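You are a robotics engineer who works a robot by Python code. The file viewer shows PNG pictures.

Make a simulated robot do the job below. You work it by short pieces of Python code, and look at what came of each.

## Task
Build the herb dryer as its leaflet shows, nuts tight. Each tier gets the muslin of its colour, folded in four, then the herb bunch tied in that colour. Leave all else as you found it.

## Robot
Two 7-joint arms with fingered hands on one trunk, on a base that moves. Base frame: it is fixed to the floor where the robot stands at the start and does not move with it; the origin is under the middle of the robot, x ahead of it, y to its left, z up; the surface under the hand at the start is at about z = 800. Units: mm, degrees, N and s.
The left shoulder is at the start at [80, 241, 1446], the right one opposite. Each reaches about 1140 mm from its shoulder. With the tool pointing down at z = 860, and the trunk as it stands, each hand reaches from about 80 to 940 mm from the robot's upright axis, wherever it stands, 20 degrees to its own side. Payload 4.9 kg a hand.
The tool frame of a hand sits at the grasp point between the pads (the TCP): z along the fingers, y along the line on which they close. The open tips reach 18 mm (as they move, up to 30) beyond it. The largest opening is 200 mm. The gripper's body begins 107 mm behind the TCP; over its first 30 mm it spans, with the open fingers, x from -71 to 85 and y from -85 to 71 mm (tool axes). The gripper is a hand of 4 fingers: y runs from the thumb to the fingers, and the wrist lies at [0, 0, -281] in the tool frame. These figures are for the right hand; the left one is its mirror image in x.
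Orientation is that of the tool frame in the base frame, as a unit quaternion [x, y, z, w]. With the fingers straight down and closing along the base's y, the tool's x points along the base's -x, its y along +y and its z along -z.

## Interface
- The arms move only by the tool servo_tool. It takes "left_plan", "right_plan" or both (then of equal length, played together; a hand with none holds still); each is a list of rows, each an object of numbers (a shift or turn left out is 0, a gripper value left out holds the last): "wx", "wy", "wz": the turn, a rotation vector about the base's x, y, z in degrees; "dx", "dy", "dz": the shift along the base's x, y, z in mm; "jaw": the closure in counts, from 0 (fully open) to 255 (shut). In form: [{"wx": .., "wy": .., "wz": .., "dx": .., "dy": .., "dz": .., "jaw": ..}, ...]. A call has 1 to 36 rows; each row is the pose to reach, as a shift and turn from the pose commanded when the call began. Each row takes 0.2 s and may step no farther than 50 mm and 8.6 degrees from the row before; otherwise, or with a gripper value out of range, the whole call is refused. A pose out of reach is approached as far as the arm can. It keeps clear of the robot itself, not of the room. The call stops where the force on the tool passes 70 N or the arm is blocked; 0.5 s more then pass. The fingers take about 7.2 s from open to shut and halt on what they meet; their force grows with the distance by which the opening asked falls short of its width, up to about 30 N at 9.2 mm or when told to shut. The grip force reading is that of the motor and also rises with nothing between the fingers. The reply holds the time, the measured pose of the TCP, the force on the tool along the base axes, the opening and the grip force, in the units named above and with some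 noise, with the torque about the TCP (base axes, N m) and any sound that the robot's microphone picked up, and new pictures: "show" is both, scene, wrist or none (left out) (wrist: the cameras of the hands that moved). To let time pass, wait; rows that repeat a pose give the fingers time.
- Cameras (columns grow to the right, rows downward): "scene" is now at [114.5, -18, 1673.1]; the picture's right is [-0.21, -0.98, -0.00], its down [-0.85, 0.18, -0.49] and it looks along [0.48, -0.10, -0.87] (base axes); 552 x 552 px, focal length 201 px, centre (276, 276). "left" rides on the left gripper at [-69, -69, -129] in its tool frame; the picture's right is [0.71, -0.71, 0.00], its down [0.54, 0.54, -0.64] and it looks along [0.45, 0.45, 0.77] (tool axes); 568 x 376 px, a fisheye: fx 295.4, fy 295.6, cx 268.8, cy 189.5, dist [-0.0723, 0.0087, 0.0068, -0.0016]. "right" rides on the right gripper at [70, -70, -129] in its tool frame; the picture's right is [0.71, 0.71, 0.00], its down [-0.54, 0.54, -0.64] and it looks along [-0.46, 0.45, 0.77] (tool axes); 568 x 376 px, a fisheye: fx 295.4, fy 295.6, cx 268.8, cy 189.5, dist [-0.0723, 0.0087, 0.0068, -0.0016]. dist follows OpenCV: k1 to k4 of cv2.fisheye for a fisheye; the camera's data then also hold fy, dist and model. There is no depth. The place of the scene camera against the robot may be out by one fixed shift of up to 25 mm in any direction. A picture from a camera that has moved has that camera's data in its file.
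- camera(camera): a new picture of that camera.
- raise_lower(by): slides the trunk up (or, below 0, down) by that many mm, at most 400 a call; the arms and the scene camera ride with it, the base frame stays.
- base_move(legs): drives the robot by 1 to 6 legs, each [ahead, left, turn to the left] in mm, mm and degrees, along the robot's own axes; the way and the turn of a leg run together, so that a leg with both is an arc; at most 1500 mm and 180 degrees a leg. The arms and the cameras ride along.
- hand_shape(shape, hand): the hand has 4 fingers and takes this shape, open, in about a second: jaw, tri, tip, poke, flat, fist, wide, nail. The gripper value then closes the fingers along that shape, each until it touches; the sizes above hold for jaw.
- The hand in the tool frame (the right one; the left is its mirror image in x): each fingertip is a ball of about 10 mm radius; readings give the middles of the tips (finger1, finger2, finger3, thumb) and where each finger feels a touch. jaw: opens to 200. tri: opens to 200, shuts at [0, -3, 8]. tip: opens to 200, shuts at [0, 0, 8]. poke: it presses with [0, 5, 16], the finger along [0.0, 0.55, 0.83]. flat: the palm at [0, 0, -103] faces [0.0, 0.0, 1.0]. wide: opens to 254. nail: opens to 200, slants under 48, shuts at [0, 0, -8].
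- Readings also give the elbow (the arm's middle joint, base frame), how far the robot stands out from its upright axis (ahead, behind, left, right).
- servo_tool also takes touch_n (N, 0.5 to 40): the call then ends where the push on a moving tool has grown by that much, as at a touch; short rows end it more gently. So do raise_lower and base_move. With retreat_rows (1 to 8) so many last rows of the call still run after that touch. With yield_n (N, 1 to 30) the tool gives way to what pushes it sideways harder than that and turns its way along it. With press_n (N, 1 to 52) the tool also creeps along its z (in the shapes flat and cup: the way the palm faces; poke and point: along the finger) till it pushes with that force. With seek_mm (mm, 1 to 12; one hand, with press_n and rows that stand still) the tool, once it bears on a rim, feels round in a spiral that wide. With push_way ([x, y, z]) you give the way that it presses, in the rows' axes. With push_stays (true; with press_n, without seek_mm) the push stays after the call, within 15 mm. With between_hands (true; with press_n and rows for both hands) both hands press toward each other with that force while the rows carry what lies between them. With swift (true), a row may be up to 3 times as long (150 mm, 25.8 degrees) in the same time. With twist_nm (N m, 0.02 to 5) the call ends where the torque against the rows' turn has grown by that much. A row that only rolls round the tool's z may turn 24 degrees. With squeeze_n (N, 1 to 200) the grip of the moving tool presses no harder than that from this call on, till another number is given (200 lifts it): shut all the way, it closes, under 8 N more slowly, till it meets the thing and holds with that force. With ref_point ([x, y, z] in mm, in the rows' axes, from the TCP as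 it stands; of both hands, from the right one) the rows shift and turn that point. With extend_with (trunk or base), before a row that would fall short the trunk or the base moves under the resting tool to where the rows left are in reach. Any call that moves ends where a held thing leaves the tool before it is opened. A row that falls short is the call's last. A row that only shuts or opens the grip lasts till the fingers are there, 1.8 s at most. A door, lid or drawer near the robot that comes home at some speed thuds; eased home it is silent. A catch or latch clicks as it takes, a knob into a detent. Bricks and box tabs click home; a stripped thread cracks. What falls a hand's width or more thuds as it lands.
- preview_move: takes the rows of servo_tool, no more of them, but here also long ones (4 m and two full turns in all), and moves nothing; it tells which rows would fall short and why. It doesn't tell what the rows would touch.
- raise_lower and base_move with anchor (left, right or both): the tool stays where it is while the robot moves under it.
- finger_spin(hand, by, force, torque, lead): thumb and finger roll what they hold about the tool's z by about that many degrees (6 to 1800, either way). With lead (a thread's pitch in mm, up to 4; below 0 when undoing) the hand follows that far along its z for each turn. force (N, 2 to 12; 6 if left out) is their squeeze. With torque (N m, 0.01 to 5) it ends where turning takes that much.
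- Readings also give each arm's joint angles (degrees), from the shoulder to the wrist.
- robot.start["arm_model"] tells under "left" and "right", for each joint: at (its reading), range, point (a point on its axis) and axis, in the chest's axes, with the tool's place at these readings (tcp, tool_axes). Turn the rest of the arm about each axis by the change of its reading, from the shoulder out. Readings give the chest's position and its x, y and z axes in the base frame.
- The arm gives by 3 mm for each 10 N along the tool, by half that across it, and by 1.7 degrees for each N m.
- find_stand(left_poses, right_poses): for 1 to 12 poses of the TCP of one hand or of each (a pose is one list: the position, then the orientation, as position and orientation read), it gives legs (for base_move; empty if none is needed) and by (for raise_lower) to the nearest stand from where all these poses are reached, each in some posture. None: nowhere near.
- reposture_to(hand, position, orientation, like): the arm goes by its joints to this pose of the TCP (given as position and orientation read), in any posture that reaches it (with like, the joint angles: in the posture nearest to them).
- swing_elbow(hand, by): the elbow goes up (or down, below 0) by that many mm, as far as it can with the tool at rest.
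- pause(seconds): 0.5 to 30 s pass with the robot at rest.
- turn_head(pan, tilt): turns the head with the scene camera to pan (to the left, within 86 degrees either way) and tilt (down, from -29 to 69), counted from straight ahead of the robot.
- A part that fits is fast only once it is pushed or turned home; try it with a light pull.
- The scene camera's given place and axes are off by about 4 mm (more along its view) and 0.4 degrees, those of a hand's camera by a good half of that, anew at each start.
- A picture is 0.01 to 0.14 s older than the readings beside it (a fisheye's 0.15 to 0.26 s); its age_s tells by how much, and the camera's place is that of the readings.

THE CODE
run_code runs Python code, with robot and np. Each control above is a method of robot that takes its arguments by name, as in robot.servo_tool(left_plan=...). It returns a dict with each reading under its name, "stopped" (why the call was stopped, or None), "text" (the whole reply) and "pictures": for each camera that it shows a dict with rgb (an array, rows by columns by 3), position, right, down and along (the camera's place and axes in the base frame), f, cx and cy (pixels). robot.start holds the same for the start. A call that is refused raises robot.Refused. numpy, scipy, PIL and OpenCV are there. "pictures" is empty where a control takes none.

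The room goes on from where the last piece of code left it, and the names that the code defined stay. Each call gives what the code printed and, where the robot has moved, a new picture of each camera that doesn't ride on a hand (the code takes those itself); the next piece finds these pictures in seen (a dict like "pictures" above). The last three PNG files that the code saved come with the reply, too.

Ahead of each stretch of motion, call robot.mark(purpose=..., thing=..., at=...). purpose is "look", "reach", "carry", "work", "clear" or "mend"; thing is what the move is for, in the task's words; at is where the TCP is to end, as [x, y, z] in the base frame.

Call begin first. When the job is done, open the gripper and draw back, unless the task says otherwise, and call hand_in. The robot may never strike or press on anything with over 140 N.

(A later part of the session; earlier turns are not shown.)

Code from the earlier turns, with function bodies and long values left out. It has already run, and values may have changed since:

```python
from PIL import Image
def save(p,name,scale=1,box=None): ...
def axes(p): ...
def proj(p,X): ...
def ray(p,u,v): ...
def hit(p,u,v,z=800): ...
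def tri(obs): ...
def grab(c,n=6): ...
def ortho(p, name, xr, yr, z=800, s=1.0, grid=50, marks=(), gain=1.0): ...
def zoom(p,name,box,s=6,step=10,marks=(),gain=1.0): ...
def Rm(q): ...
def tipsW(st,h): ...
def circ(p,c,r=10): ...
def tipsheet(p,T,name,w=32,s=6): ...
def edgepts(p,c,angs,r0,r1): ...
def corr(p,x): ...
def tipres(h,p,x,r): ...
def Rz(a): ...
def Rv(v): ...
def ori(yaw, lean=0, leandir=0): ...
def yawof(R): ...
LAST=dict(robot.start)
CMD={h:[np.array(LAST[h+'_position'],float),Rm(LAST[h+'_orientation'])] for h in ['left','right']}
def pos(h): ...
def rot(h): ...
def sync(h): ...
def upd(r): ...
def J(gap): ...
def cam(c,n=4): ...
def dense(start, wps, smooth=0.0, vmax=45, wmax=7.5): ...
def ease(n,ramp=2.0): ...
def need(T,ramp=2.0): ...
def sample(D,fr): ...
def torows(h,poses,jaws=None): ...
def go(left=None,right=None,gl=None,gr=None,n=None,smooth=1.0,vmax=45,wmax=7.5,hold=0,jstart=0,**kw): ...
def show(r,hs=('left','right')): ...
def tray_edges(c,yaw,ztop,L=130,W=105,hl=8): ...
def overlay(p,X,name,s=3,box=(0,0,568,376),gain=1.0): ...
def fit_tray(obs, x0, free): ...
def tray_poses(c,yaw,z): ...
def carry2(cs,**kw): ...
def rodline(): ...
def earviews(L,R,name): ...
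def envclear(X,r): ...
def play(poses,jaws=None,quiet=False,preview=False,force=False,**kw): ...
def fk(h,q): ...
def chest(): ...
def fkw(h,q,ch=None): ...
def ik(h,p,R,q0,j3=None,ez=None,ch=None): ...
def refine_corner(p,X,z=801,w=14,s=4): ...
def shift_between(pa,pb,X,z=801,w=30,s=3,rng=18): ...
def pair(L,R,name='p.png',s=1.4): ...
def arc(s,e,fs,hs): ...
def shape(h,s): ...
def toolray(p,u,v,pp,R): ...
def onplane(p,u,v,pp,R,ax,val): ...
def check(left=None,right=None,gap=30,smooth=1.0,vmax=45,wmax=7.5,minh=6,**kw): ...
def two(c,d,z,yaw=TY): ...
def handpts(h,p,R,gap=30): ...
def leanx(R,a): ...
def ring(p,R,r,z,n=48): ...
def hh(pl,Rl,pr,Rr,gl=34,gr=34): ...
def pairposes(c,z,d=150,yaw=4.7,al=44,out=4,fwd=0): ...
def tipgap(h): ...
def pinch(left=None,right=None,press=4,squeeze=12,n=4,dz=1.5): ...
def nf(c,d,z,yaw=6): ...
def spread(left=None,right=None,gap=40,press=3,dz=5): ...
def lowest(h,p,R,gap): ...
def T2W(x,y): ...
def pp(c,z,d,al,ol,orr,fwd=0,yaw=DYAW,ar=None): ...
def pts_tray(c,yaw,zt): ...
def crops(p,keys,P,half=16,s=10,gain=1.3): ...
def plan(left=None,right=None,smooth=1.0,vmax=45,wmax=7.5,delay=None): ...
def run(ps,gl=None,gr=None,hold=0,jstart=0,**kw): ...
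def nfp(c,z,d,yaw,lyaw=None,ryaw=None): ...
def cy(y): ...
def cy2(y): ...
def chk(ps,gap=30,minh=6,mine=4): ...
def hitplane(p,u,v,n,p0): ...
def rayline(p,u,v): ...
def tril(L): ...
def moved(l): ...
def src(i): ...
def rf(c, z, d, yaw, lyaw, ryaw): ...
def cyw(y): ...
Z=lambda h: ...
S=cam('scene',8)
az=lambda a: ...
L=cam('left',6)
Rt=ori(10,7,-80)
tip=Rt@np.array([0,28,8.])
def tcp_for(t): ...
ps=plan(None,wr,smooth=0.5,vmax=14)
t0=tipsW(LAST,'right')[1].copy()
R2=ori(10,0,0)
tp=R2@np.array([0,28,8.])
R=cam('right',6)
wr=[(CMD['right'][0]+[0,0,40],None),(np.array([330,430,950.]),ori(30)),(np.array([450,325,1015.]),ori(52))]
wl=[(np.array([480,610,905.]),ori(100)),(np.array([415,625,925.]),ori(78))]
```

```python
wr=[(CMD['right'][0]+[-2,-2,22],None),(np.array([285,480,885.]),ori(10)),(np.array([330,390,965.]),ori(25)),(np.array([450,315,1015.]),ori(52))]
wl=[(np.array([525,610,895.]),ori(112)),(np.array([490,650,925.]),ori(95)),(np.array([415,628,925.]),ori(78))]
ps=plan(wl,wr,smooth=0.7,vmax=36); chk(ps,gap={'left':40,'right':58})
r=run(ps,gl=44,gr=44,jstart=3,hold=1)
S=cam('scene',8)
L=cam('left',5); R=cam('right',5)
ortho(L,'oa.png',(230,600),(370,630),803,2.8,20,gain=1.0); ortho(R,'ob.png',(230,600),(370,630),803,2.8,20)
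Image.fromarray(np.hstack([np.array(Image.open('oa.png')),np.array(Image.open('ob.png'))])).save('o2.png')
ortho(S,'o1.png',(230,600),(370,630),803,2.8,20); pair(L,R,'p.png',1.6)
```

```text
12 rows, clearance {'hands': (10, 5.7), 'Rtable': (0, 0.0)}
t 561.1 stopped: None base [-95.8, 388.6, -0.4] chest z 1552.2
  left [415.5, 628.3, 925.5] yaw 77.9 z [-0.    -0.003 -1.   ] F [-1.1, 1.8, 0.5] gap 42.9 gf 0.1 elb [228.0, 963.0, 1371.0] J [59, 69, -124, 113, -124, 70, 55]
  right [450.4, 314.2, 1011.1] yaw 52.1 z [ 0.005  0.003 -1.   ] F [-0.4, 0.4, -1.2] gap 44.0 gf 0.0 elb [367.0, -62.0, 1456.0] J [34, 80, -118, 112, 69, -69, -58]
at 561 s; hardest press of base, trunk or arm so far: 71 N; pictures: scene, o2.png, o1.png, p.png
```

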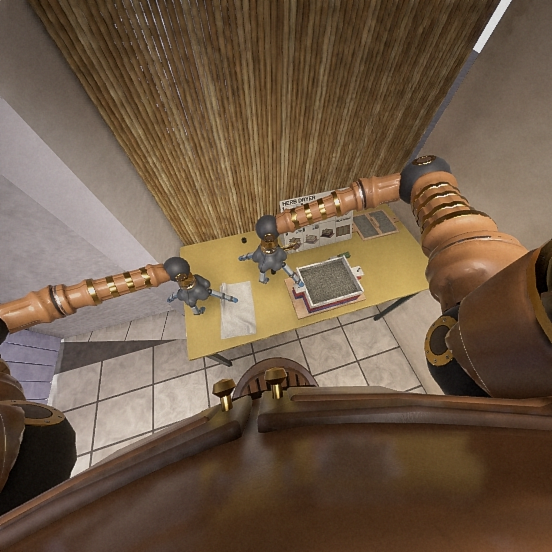

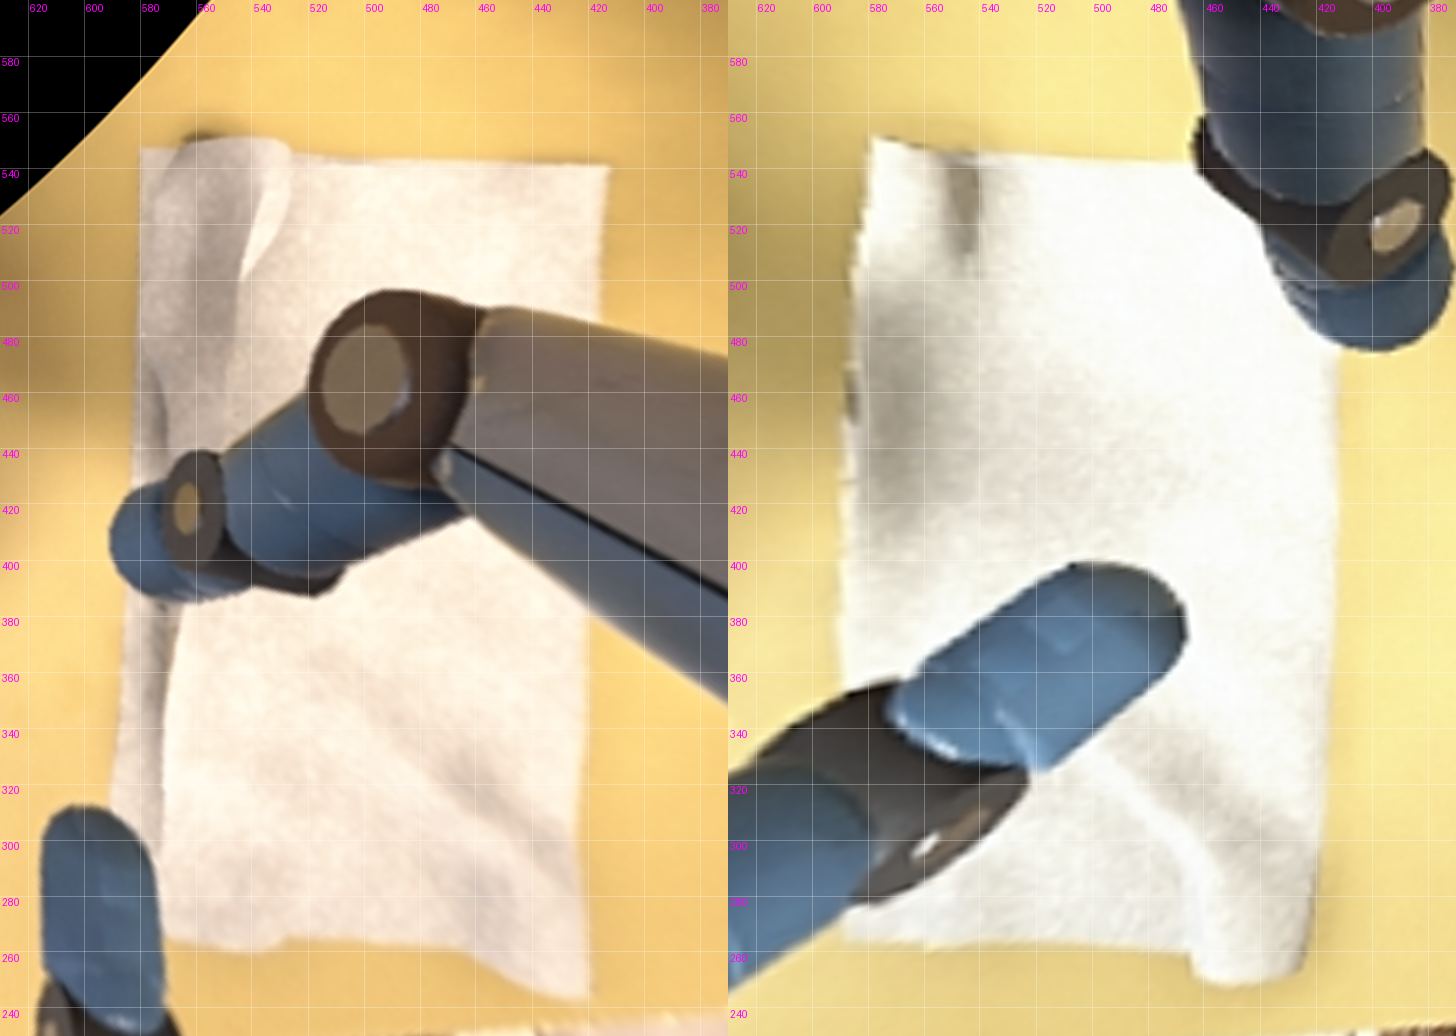

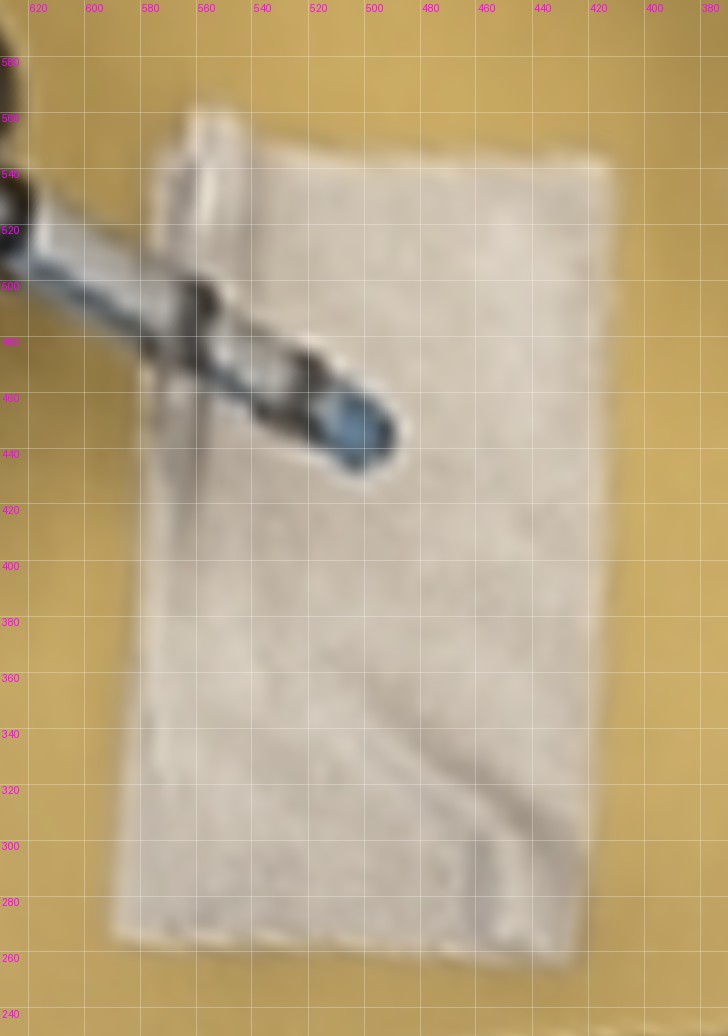

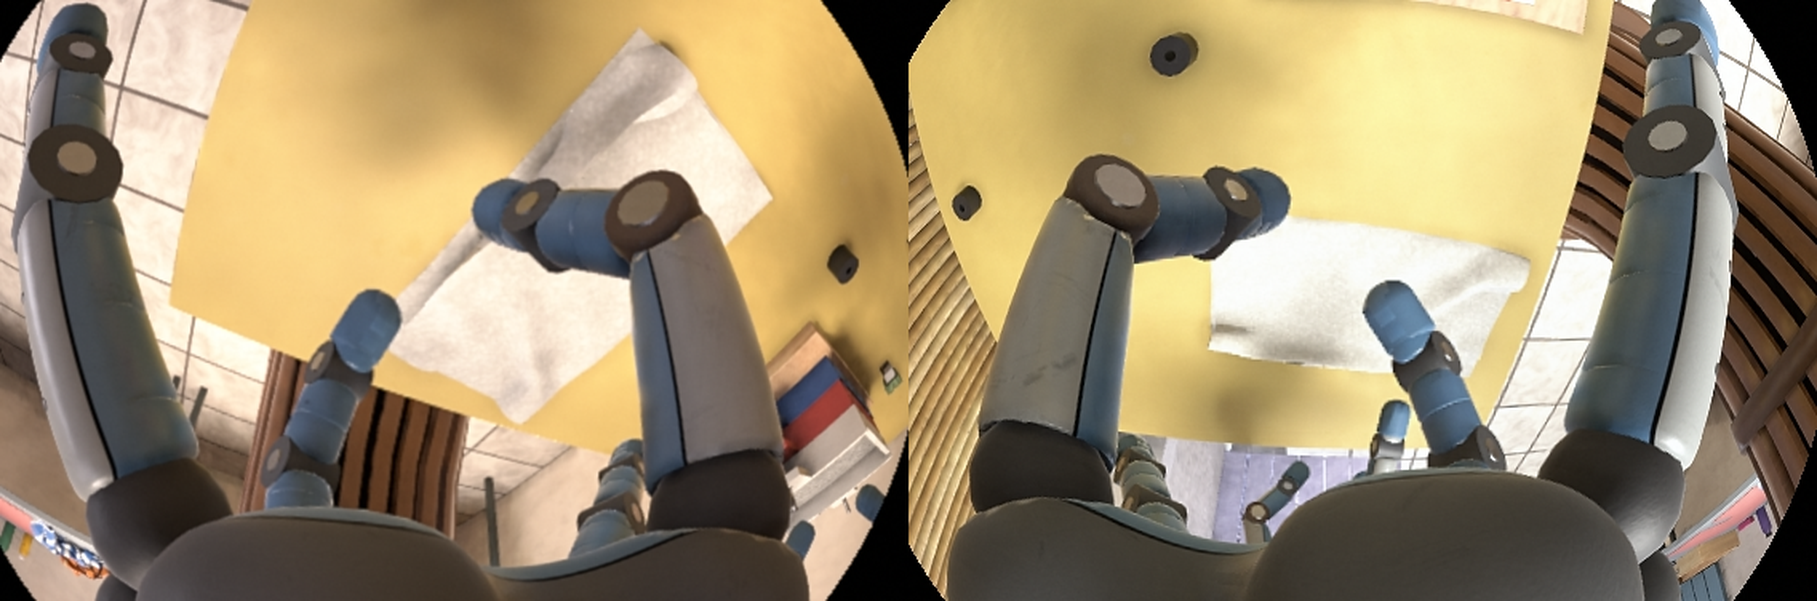

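```python
robot.mark(purpose='work',thing='white muslin',at=[404.2,562,821])
ps=plan([((405,578,870),ori(81)),((404.2,562,845),ori(82)),((404.2,562,826.5),ori(82))],smooth=0.6,vmax=35); chk(ps,gap=44)
r=run(ps,quiet=True); print(pos('left'))
La=cam('left',3)
d=np.array([404.2,562])-pos('left')[:2]
r=go(left=[(CMD['left'][0]+[d[0],d[1],-2.5],None)],n=4,press_n=5,quiet=True)
print(pos('left'),LAST['left_ft_force'],tipsW(LAST,'left')[[1,3]].round(1))
```

```text
5 rows, clearance {'hands': (118, 3.7), 'Ltable': (8, 5.0)}
[404.1 561.9 826.2]
[404.  562.  820.3] [-1.4, 0.8, 6.5] [[373.1 566.4 812.6]
 [435.8 557.8 812.9]]
at 564 s; hardest press of base, trunk or arm so far: 71 N; pictures: scene
```

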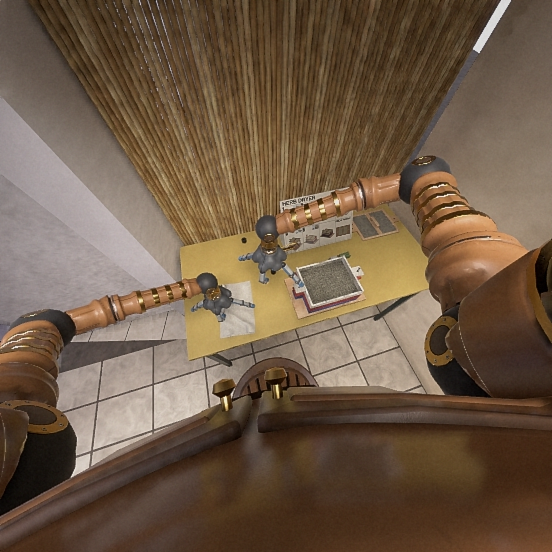

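```python
Lb=cam('left',3)
r=go(left=[(CMD['left'][0],None)],gl=0,n=4,hold=3,press_n=5,squeeze_n=12)
print(tipgap('left'),tipsW(LAST,'left').round(1))
L=cam('left',4); R=cam('right',4); pair(Lb,L,'p.png',1.6)
ortho(R,'o2.png',(230,600),(370,630),803,2.8,20,gain=.85)
```

```text
t 567.6 stopped: None base [-95.8, 388.6, -0.4] chest z 1552.2
  left [404.2, 561.7, 821.1] yaw 81.9 z [ 0.001 -0.004 -1.   ] F [-1.5, 0.4, 3.4] gap 0.0 gf 12.1 elb [237.0, 896.0, 1290.0] J [52, 57, -126, 100, -132, 67, 61]
14.3 [[420.6 675.6 814.5]
 [396.4 563.  814.6]
 [386.  434.  820.6]
 [410.3 560.  812.9]]
at 568 s; hardest press of base, trunk or arm so far: 71 N; pictures: scene, p.png, o2.png
```

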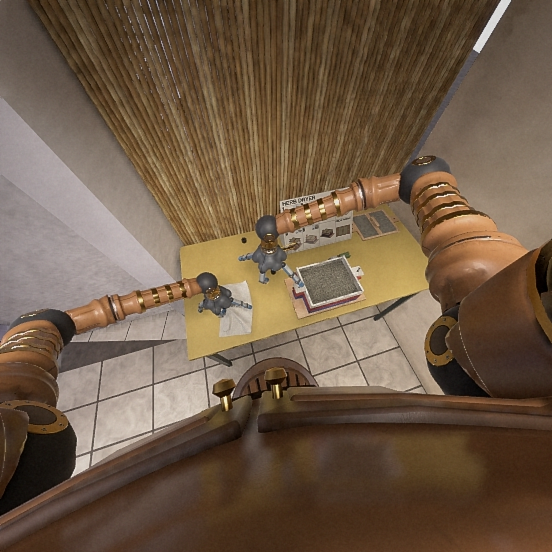

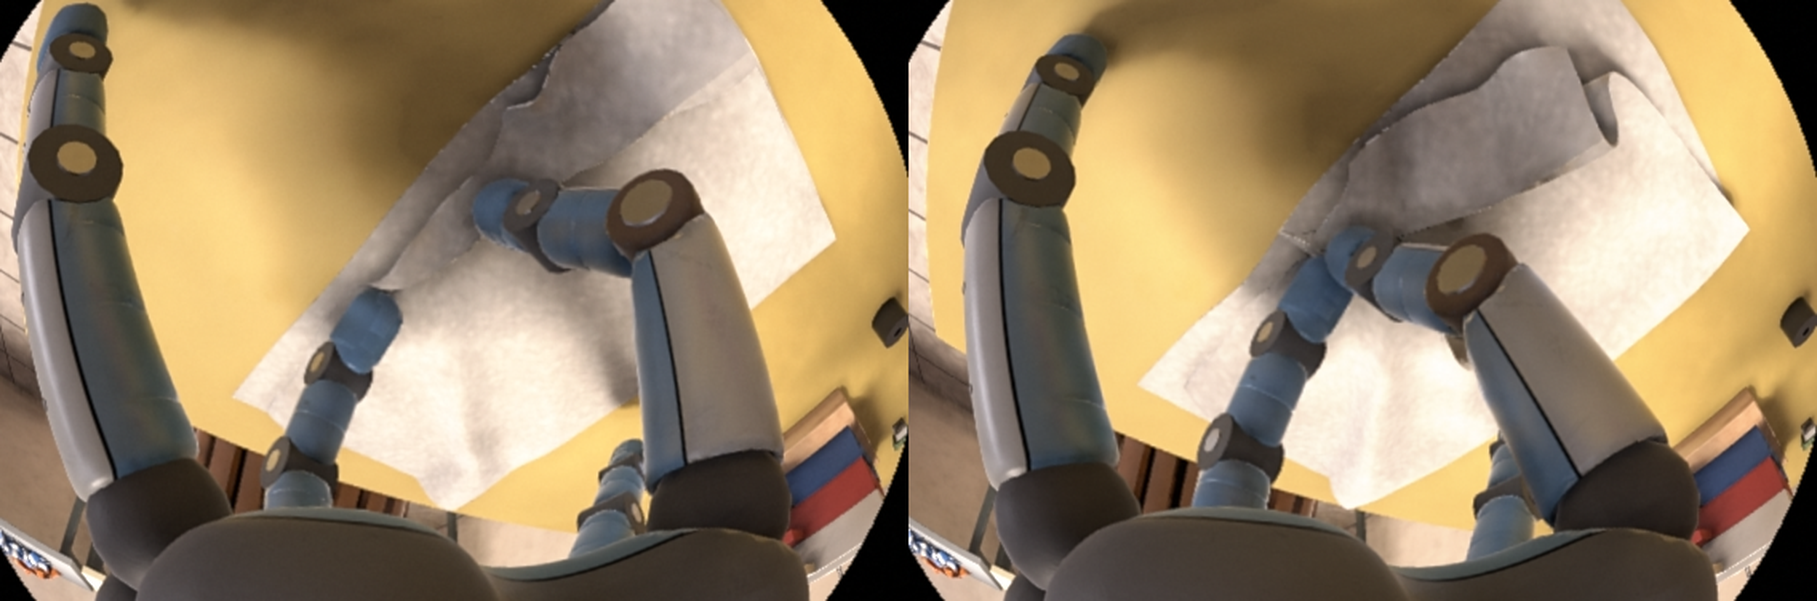

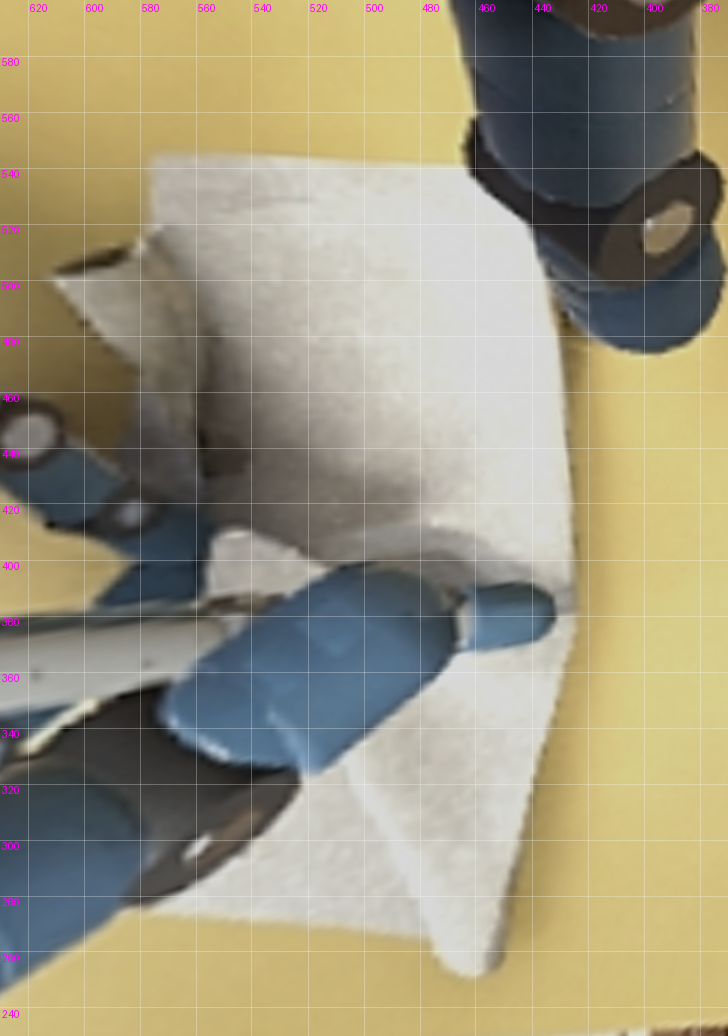

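```python
L=cam('left',10); R=cam('right',10)
zoom(L,'z1.png',(170,60,370,230),6,10,gain=1.5)
ortho(L,'oa.png',(240,570),(400,620),803,3.2,20,gain=1.1); ortho(Lb,'ob.png',(240,570),(400,620),803,3.2,20,gain=1.1)
Image.fromarray(np.hstack([np.array(Image.open('ob.png')),np.array(Image.open('oa.png'))])).save('o2.png')
zoom(R,'z2.png',(170,120,410,280),5,10,gain=1.0)
print(r['text'])
```

```text
time_s: 567.6
left_position: [404.2, 561.7, 821.1]
left_orientation: [-0.655, 0.755, -0.002, -0.001]
left_ft_force: [-1.5, 0.4, 3.4]
left_mean force: [-1.7, 0.69, 3.83]
left_moment: [0.09, -0.09, -0.02]
left_finger_gap: 0.0
left_finger_force: 12.1
left_shape: tip
left_fingertips: [[-115.1, -0.2, 6.1], [-0.2, 7.9, 6.5], [129.0, 0.0, 1.0], [0.8, -6.3, 8.2]]
left_joint angles: [51.8, 57.3, -126.1, 100.4, -132.5, 66.7, 60.7]
left_elbow: [237.0, 896.0, 1290.0]
right_position: [449.6, 314.3, 1010.8]
right_orientation: [-0.439, 0.898, 0.0, 0.003]
right_ft_force: [0.3, 0.7, -1.3]
right_mean force: [0.29, 0.68, -1.28]
right_moment: [-0.09, -0.03, 0.16]
right_finger_gap: 44.0
right_finger_force: 0.0
right_shape: tip
right_fingertips: [[147.0, 0.0, -12.8], [0.4, 31.0, 7.8], [-146.1, 0.3, -13.2], [-0.3, -32.4, 8.2]]
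right_joint angles: [33.5, 79.9, -117.5, 111.7, 68.8, -68.8, -57.6]
right_elbow: [367.0, -62.0, 1455.0]
left joints allow a turn about the tool's z of: [250.0, -150.0]
trunk travel left (down, up): [-571.0, 269.0]
robot x, y, heading: [-95.8, 388.6, -0.4]
stands out: [650.0, 300.0, 580.0, 530.0]
chest position: [-89.6, 392.0, 1552.2]
chest axes: [[1.0, -0.0046, -0.004], [0.0046, 1.0, -0.0003], [0.004, 0.0003, 1.0]]
head pan, tilt: [-11.8, 60.3]
hardest press of base, trunk or arm so far: 71 N
stops so far: 1
at 568 s; hardest press of base, trunk or arm so far: 71 N; pictures: ob.png, o2.png, z2.png
```

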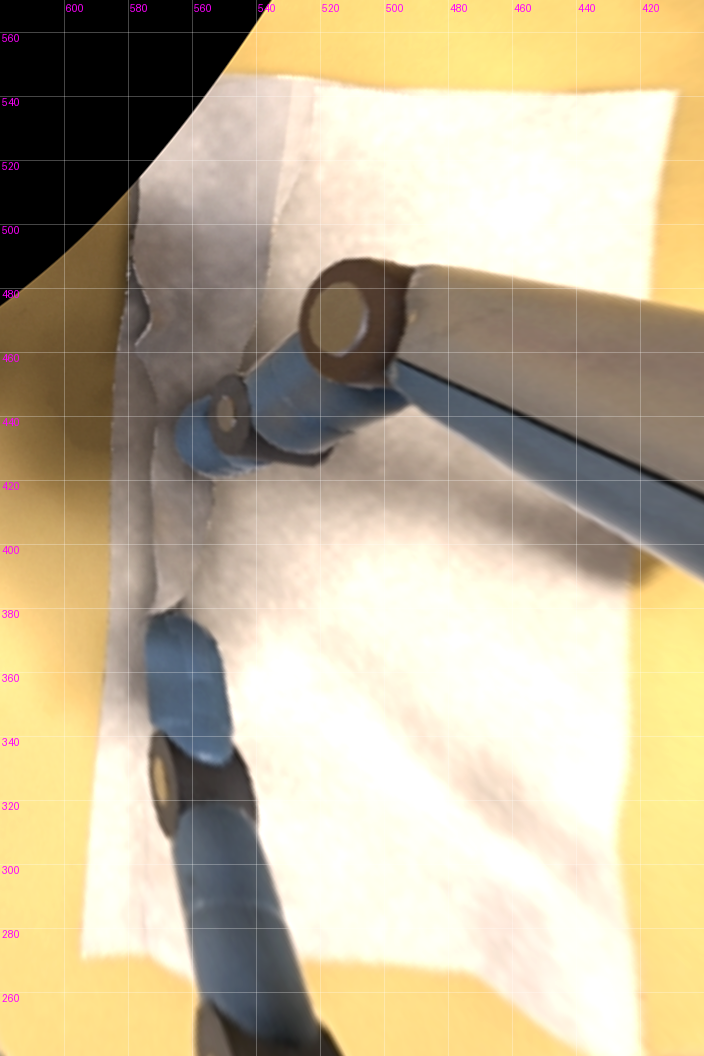

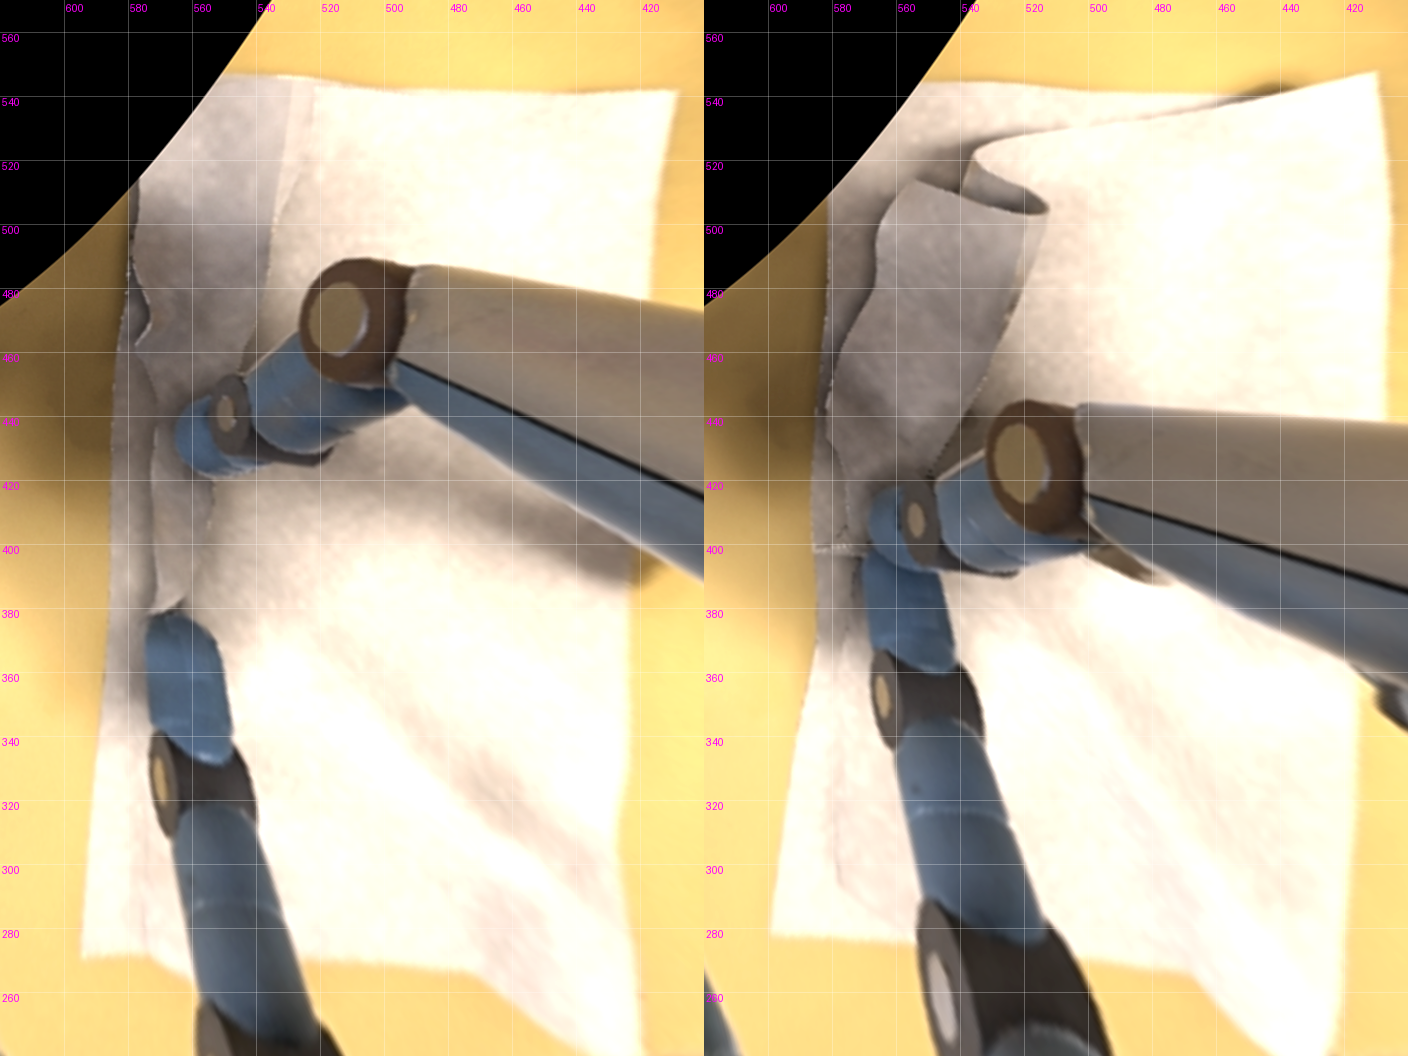

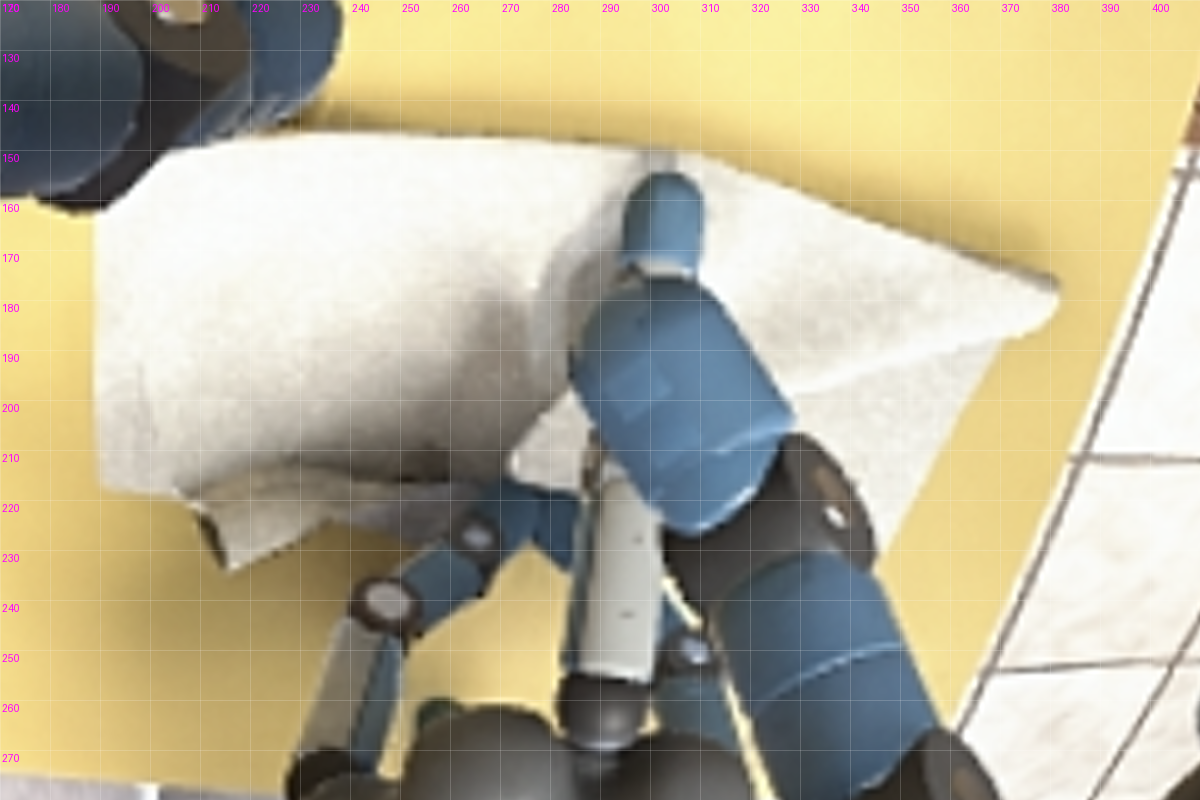

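```python
robot.mark(purpose='mend',thing='white muslin',at=[420,575,880])
sync('left')
r=go(left=[(CMD['left'][0],None)],gl=46,n=4,hold=3,press_n=3,quiet=True)
print(tipsW(LAST,'left').round(1),LAST['left_ft_force'])
sync('left')
try:
    r=go(left=[(CMD['left'][0]+[0,0,30],None),(np.array([430,570,890.]),ori(45))],smooth=0.5,vmax=30,hold=1,quiet=True)
except RuntimeError as ex: print(ex)
print(pos('left'))
L=cam('left',8); R=cam('right',8); S=cam('scene',8)
ortho(L,'oa.png',(230,600),(370,630),803,2.8,20,gain=1.0); ortho(R,'ob.png',(230,600),(370,630),803,2.8,20,gain=.9)
Image.fromarray(np.hstack([np.array(Image.open('oa.png')),np.array(Image.open('ob.png'))])).save('o2.png')
ortho(S,'o1.png',(230,600),(370,630),803,2.8,20); pair(L,R,'p.png',1.6)
```

```text
[[422.6 694.9 821.2]
 [379.7 565.2 812.4]
 [384.6 427.7 822.9]
 [428.6 557.8 813.4]] [-1.7, 0.7, 6.4]
[430.3 570.4 888.4]
at 572 s; hardest press of base, trunk or arm so far: 71 N; pictures: scene, o2.png, o1.png, p.png
```

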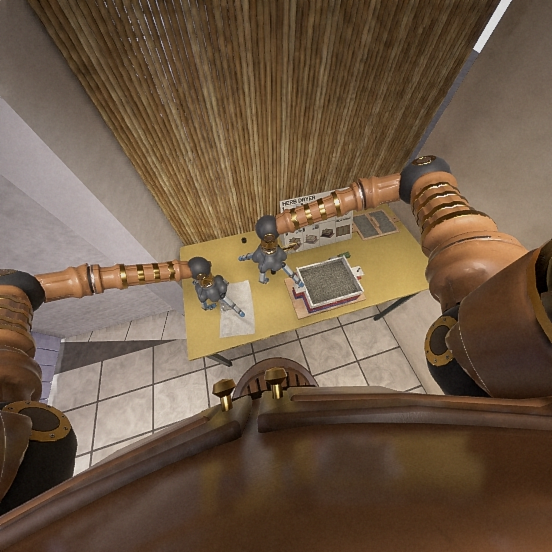

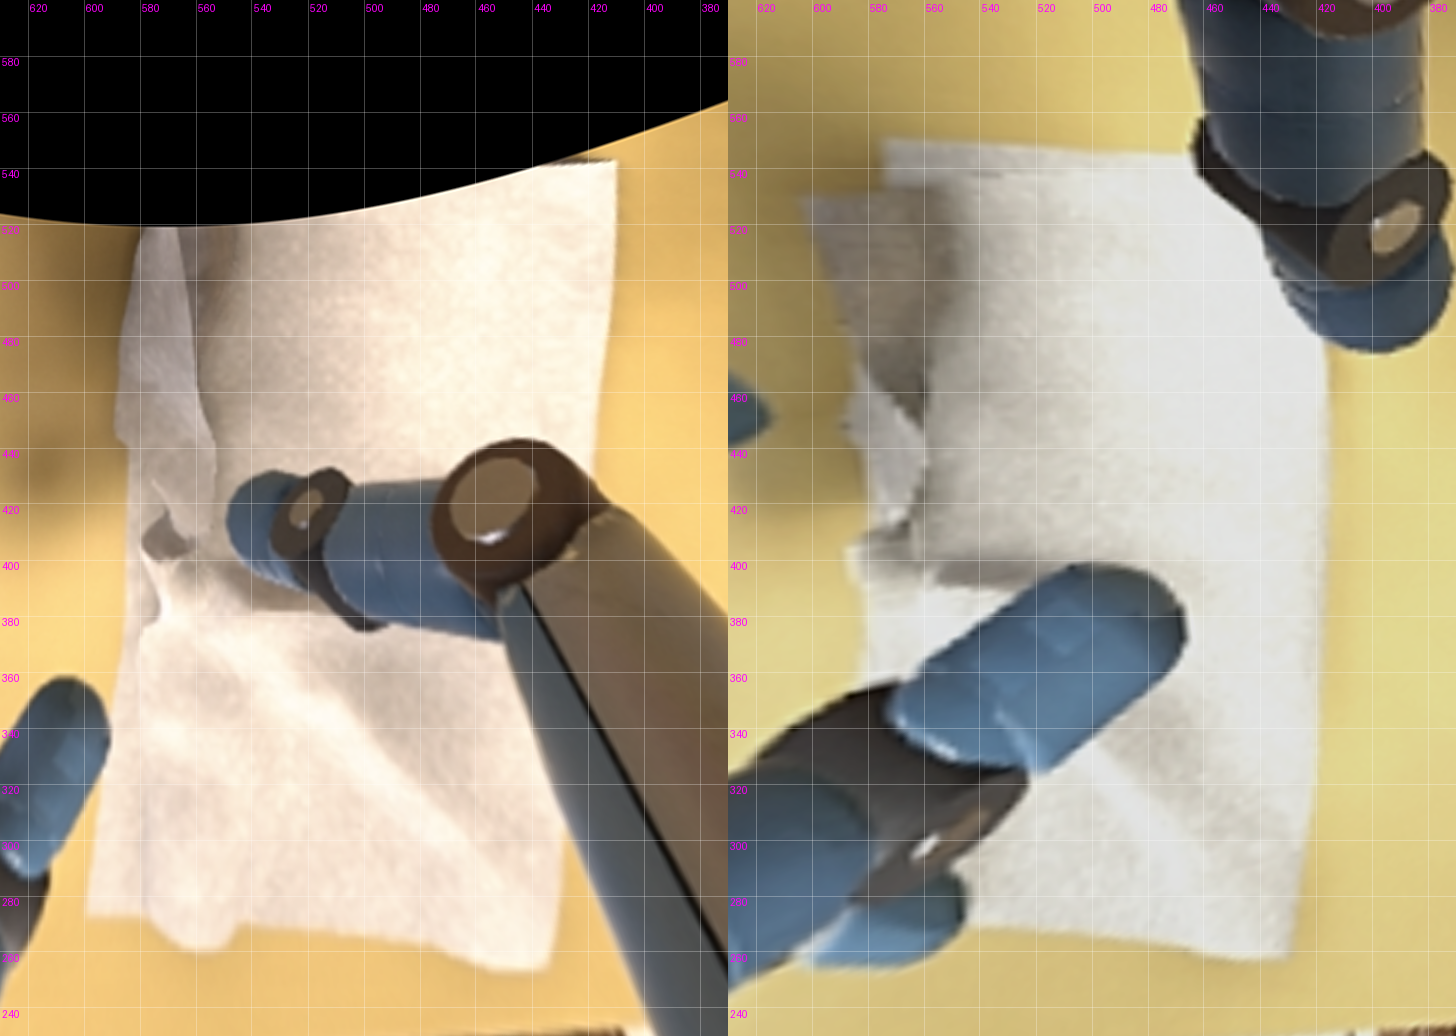

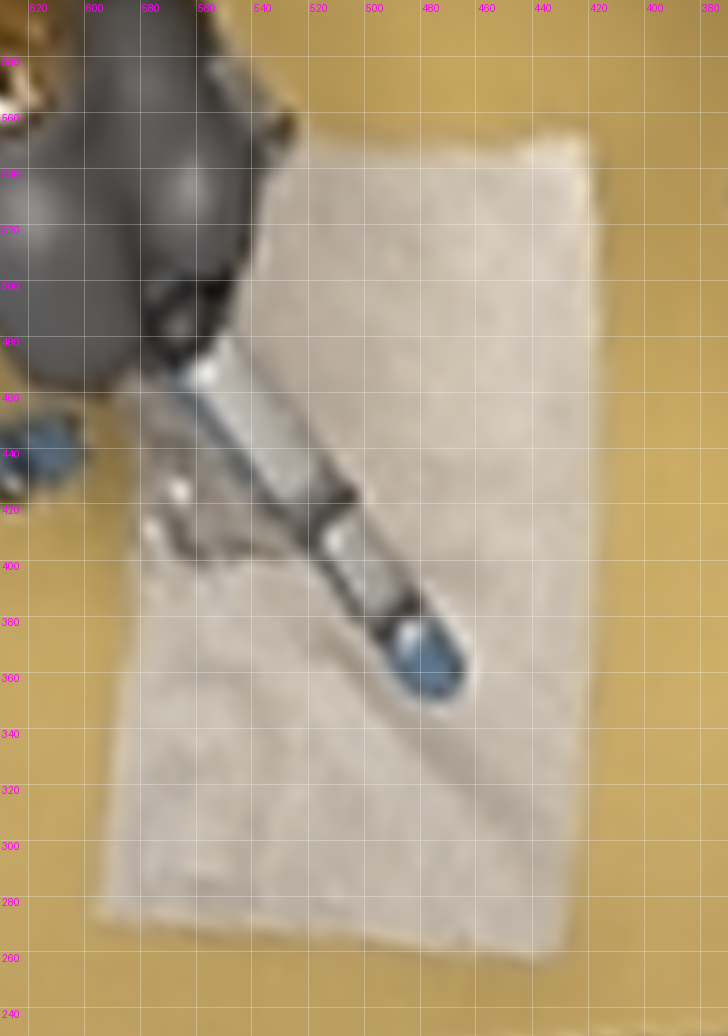

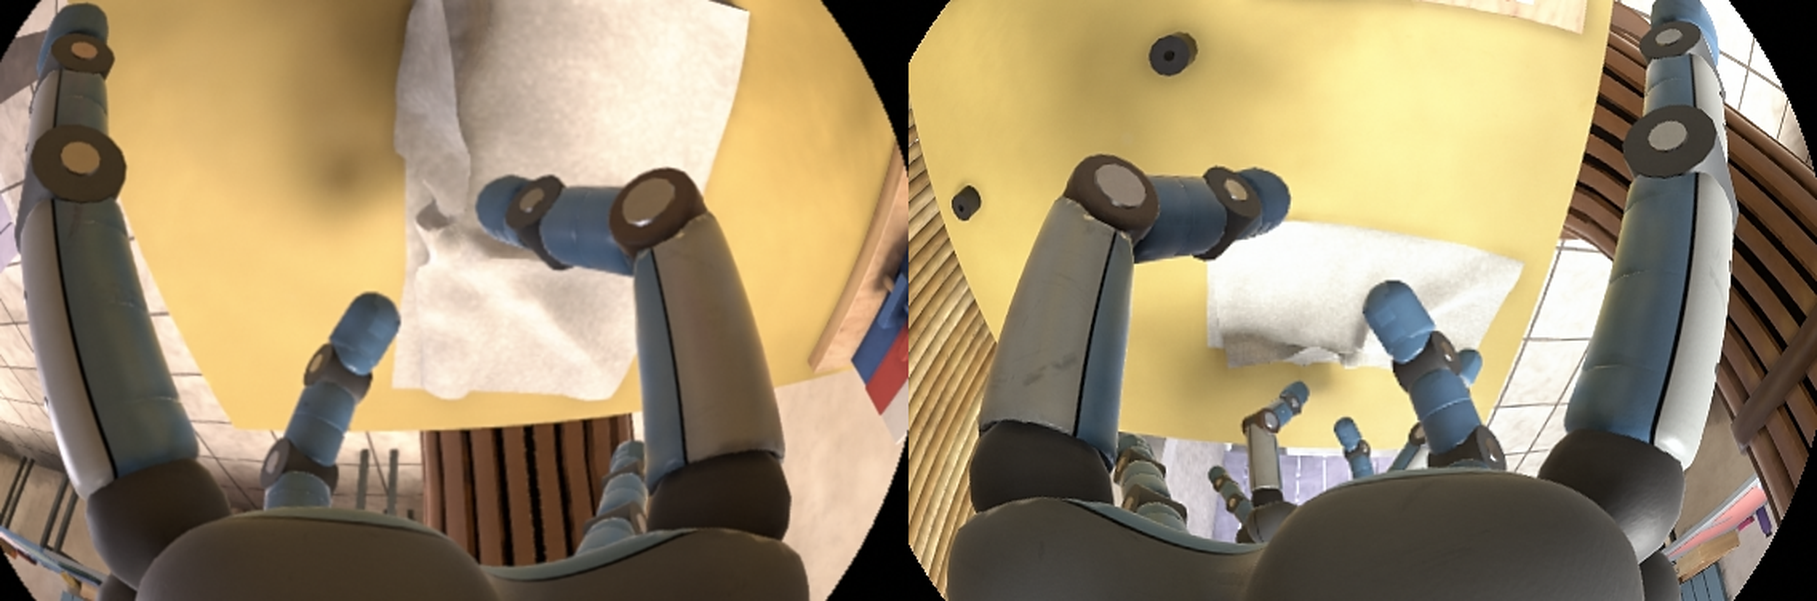

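```python
robot.mark(purpose='mend',thing='white muslin',at=[466,553,821])
u=az(75); c=np.array([472,573.5,0])-33*u
wl=[(c+[0,4,862],ori(-12)),(c+[0,1,840],ori(-15)),(c+[0,0,827],ori(-15))]
ps=plan(wl,None,smooth=0.5,vmax=25); chk(ps,gap=46)
r=run(ps,quiet=True)
r=go(left=[(CMD['left'][0]-[0,0,3],None)],n=4,press_n=5,quiet=True); print(tipsW(LAST,'left').round(1),LAST['left_ft_force'])
La=cam('left',4); Ra=cam('right',4)
r=go(left=[(CMD['left'][0]+12*u,None)],gl=71,n=5,hold=2,press_n=5)
print(tipsW(LAST,'left').round(1))
L=cam('left',6); R=cam('right',6)
m=[tuple(t) for t in tipsW(LAST,'left')[[1,3]]]
ortho(La,'oa.png',(330,580),(440,630),803,4,20,gain=1.1); ortho(L,'ob.png',(330,580),(440,630),803,4,20,gain=1.1,marks=m)
Image.fromarray(np.hstack([np.array(Image.open('oa.png')),np.array(Image.open('ob.png'))])).save('o2.png'); pair(L,R,'p.png',1.6)
```

```text
11 rows, clearance {'hands': (19, 8.3), 'Ltable': (9, 11.0)}
[[605.2 503.5 833.3]
 [472.7 572.9 812.5]
 [323.1 578.4 833.7]
 [456.  510.2 811.7]] [-3.4, 0.0, 6.6]
t 577.7 stopped: None base [-95.9, 388.6, -0.4] chest z 1552.6
  left [467.0, 552.6, 817.7] yaw -14.9 z [ 0.004 -0.003 -1.   ] F [-3.7, 1.1, 8.5] gap 60.6 gf 0.8 elb [342.0, 840.0, 1377.0] J [35, 70, -133, 91, -117, 50, -30]
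[[589.5 520.  817.8]
 [475.9 584.2 813. ]
 [344.  585.  817.8]
 [457.9 518.9 813.2]]
at 578 s; hardest press of base, trunk or arm so far: 71 N; pictures: scene, ob.png, o2.png, p.png
```

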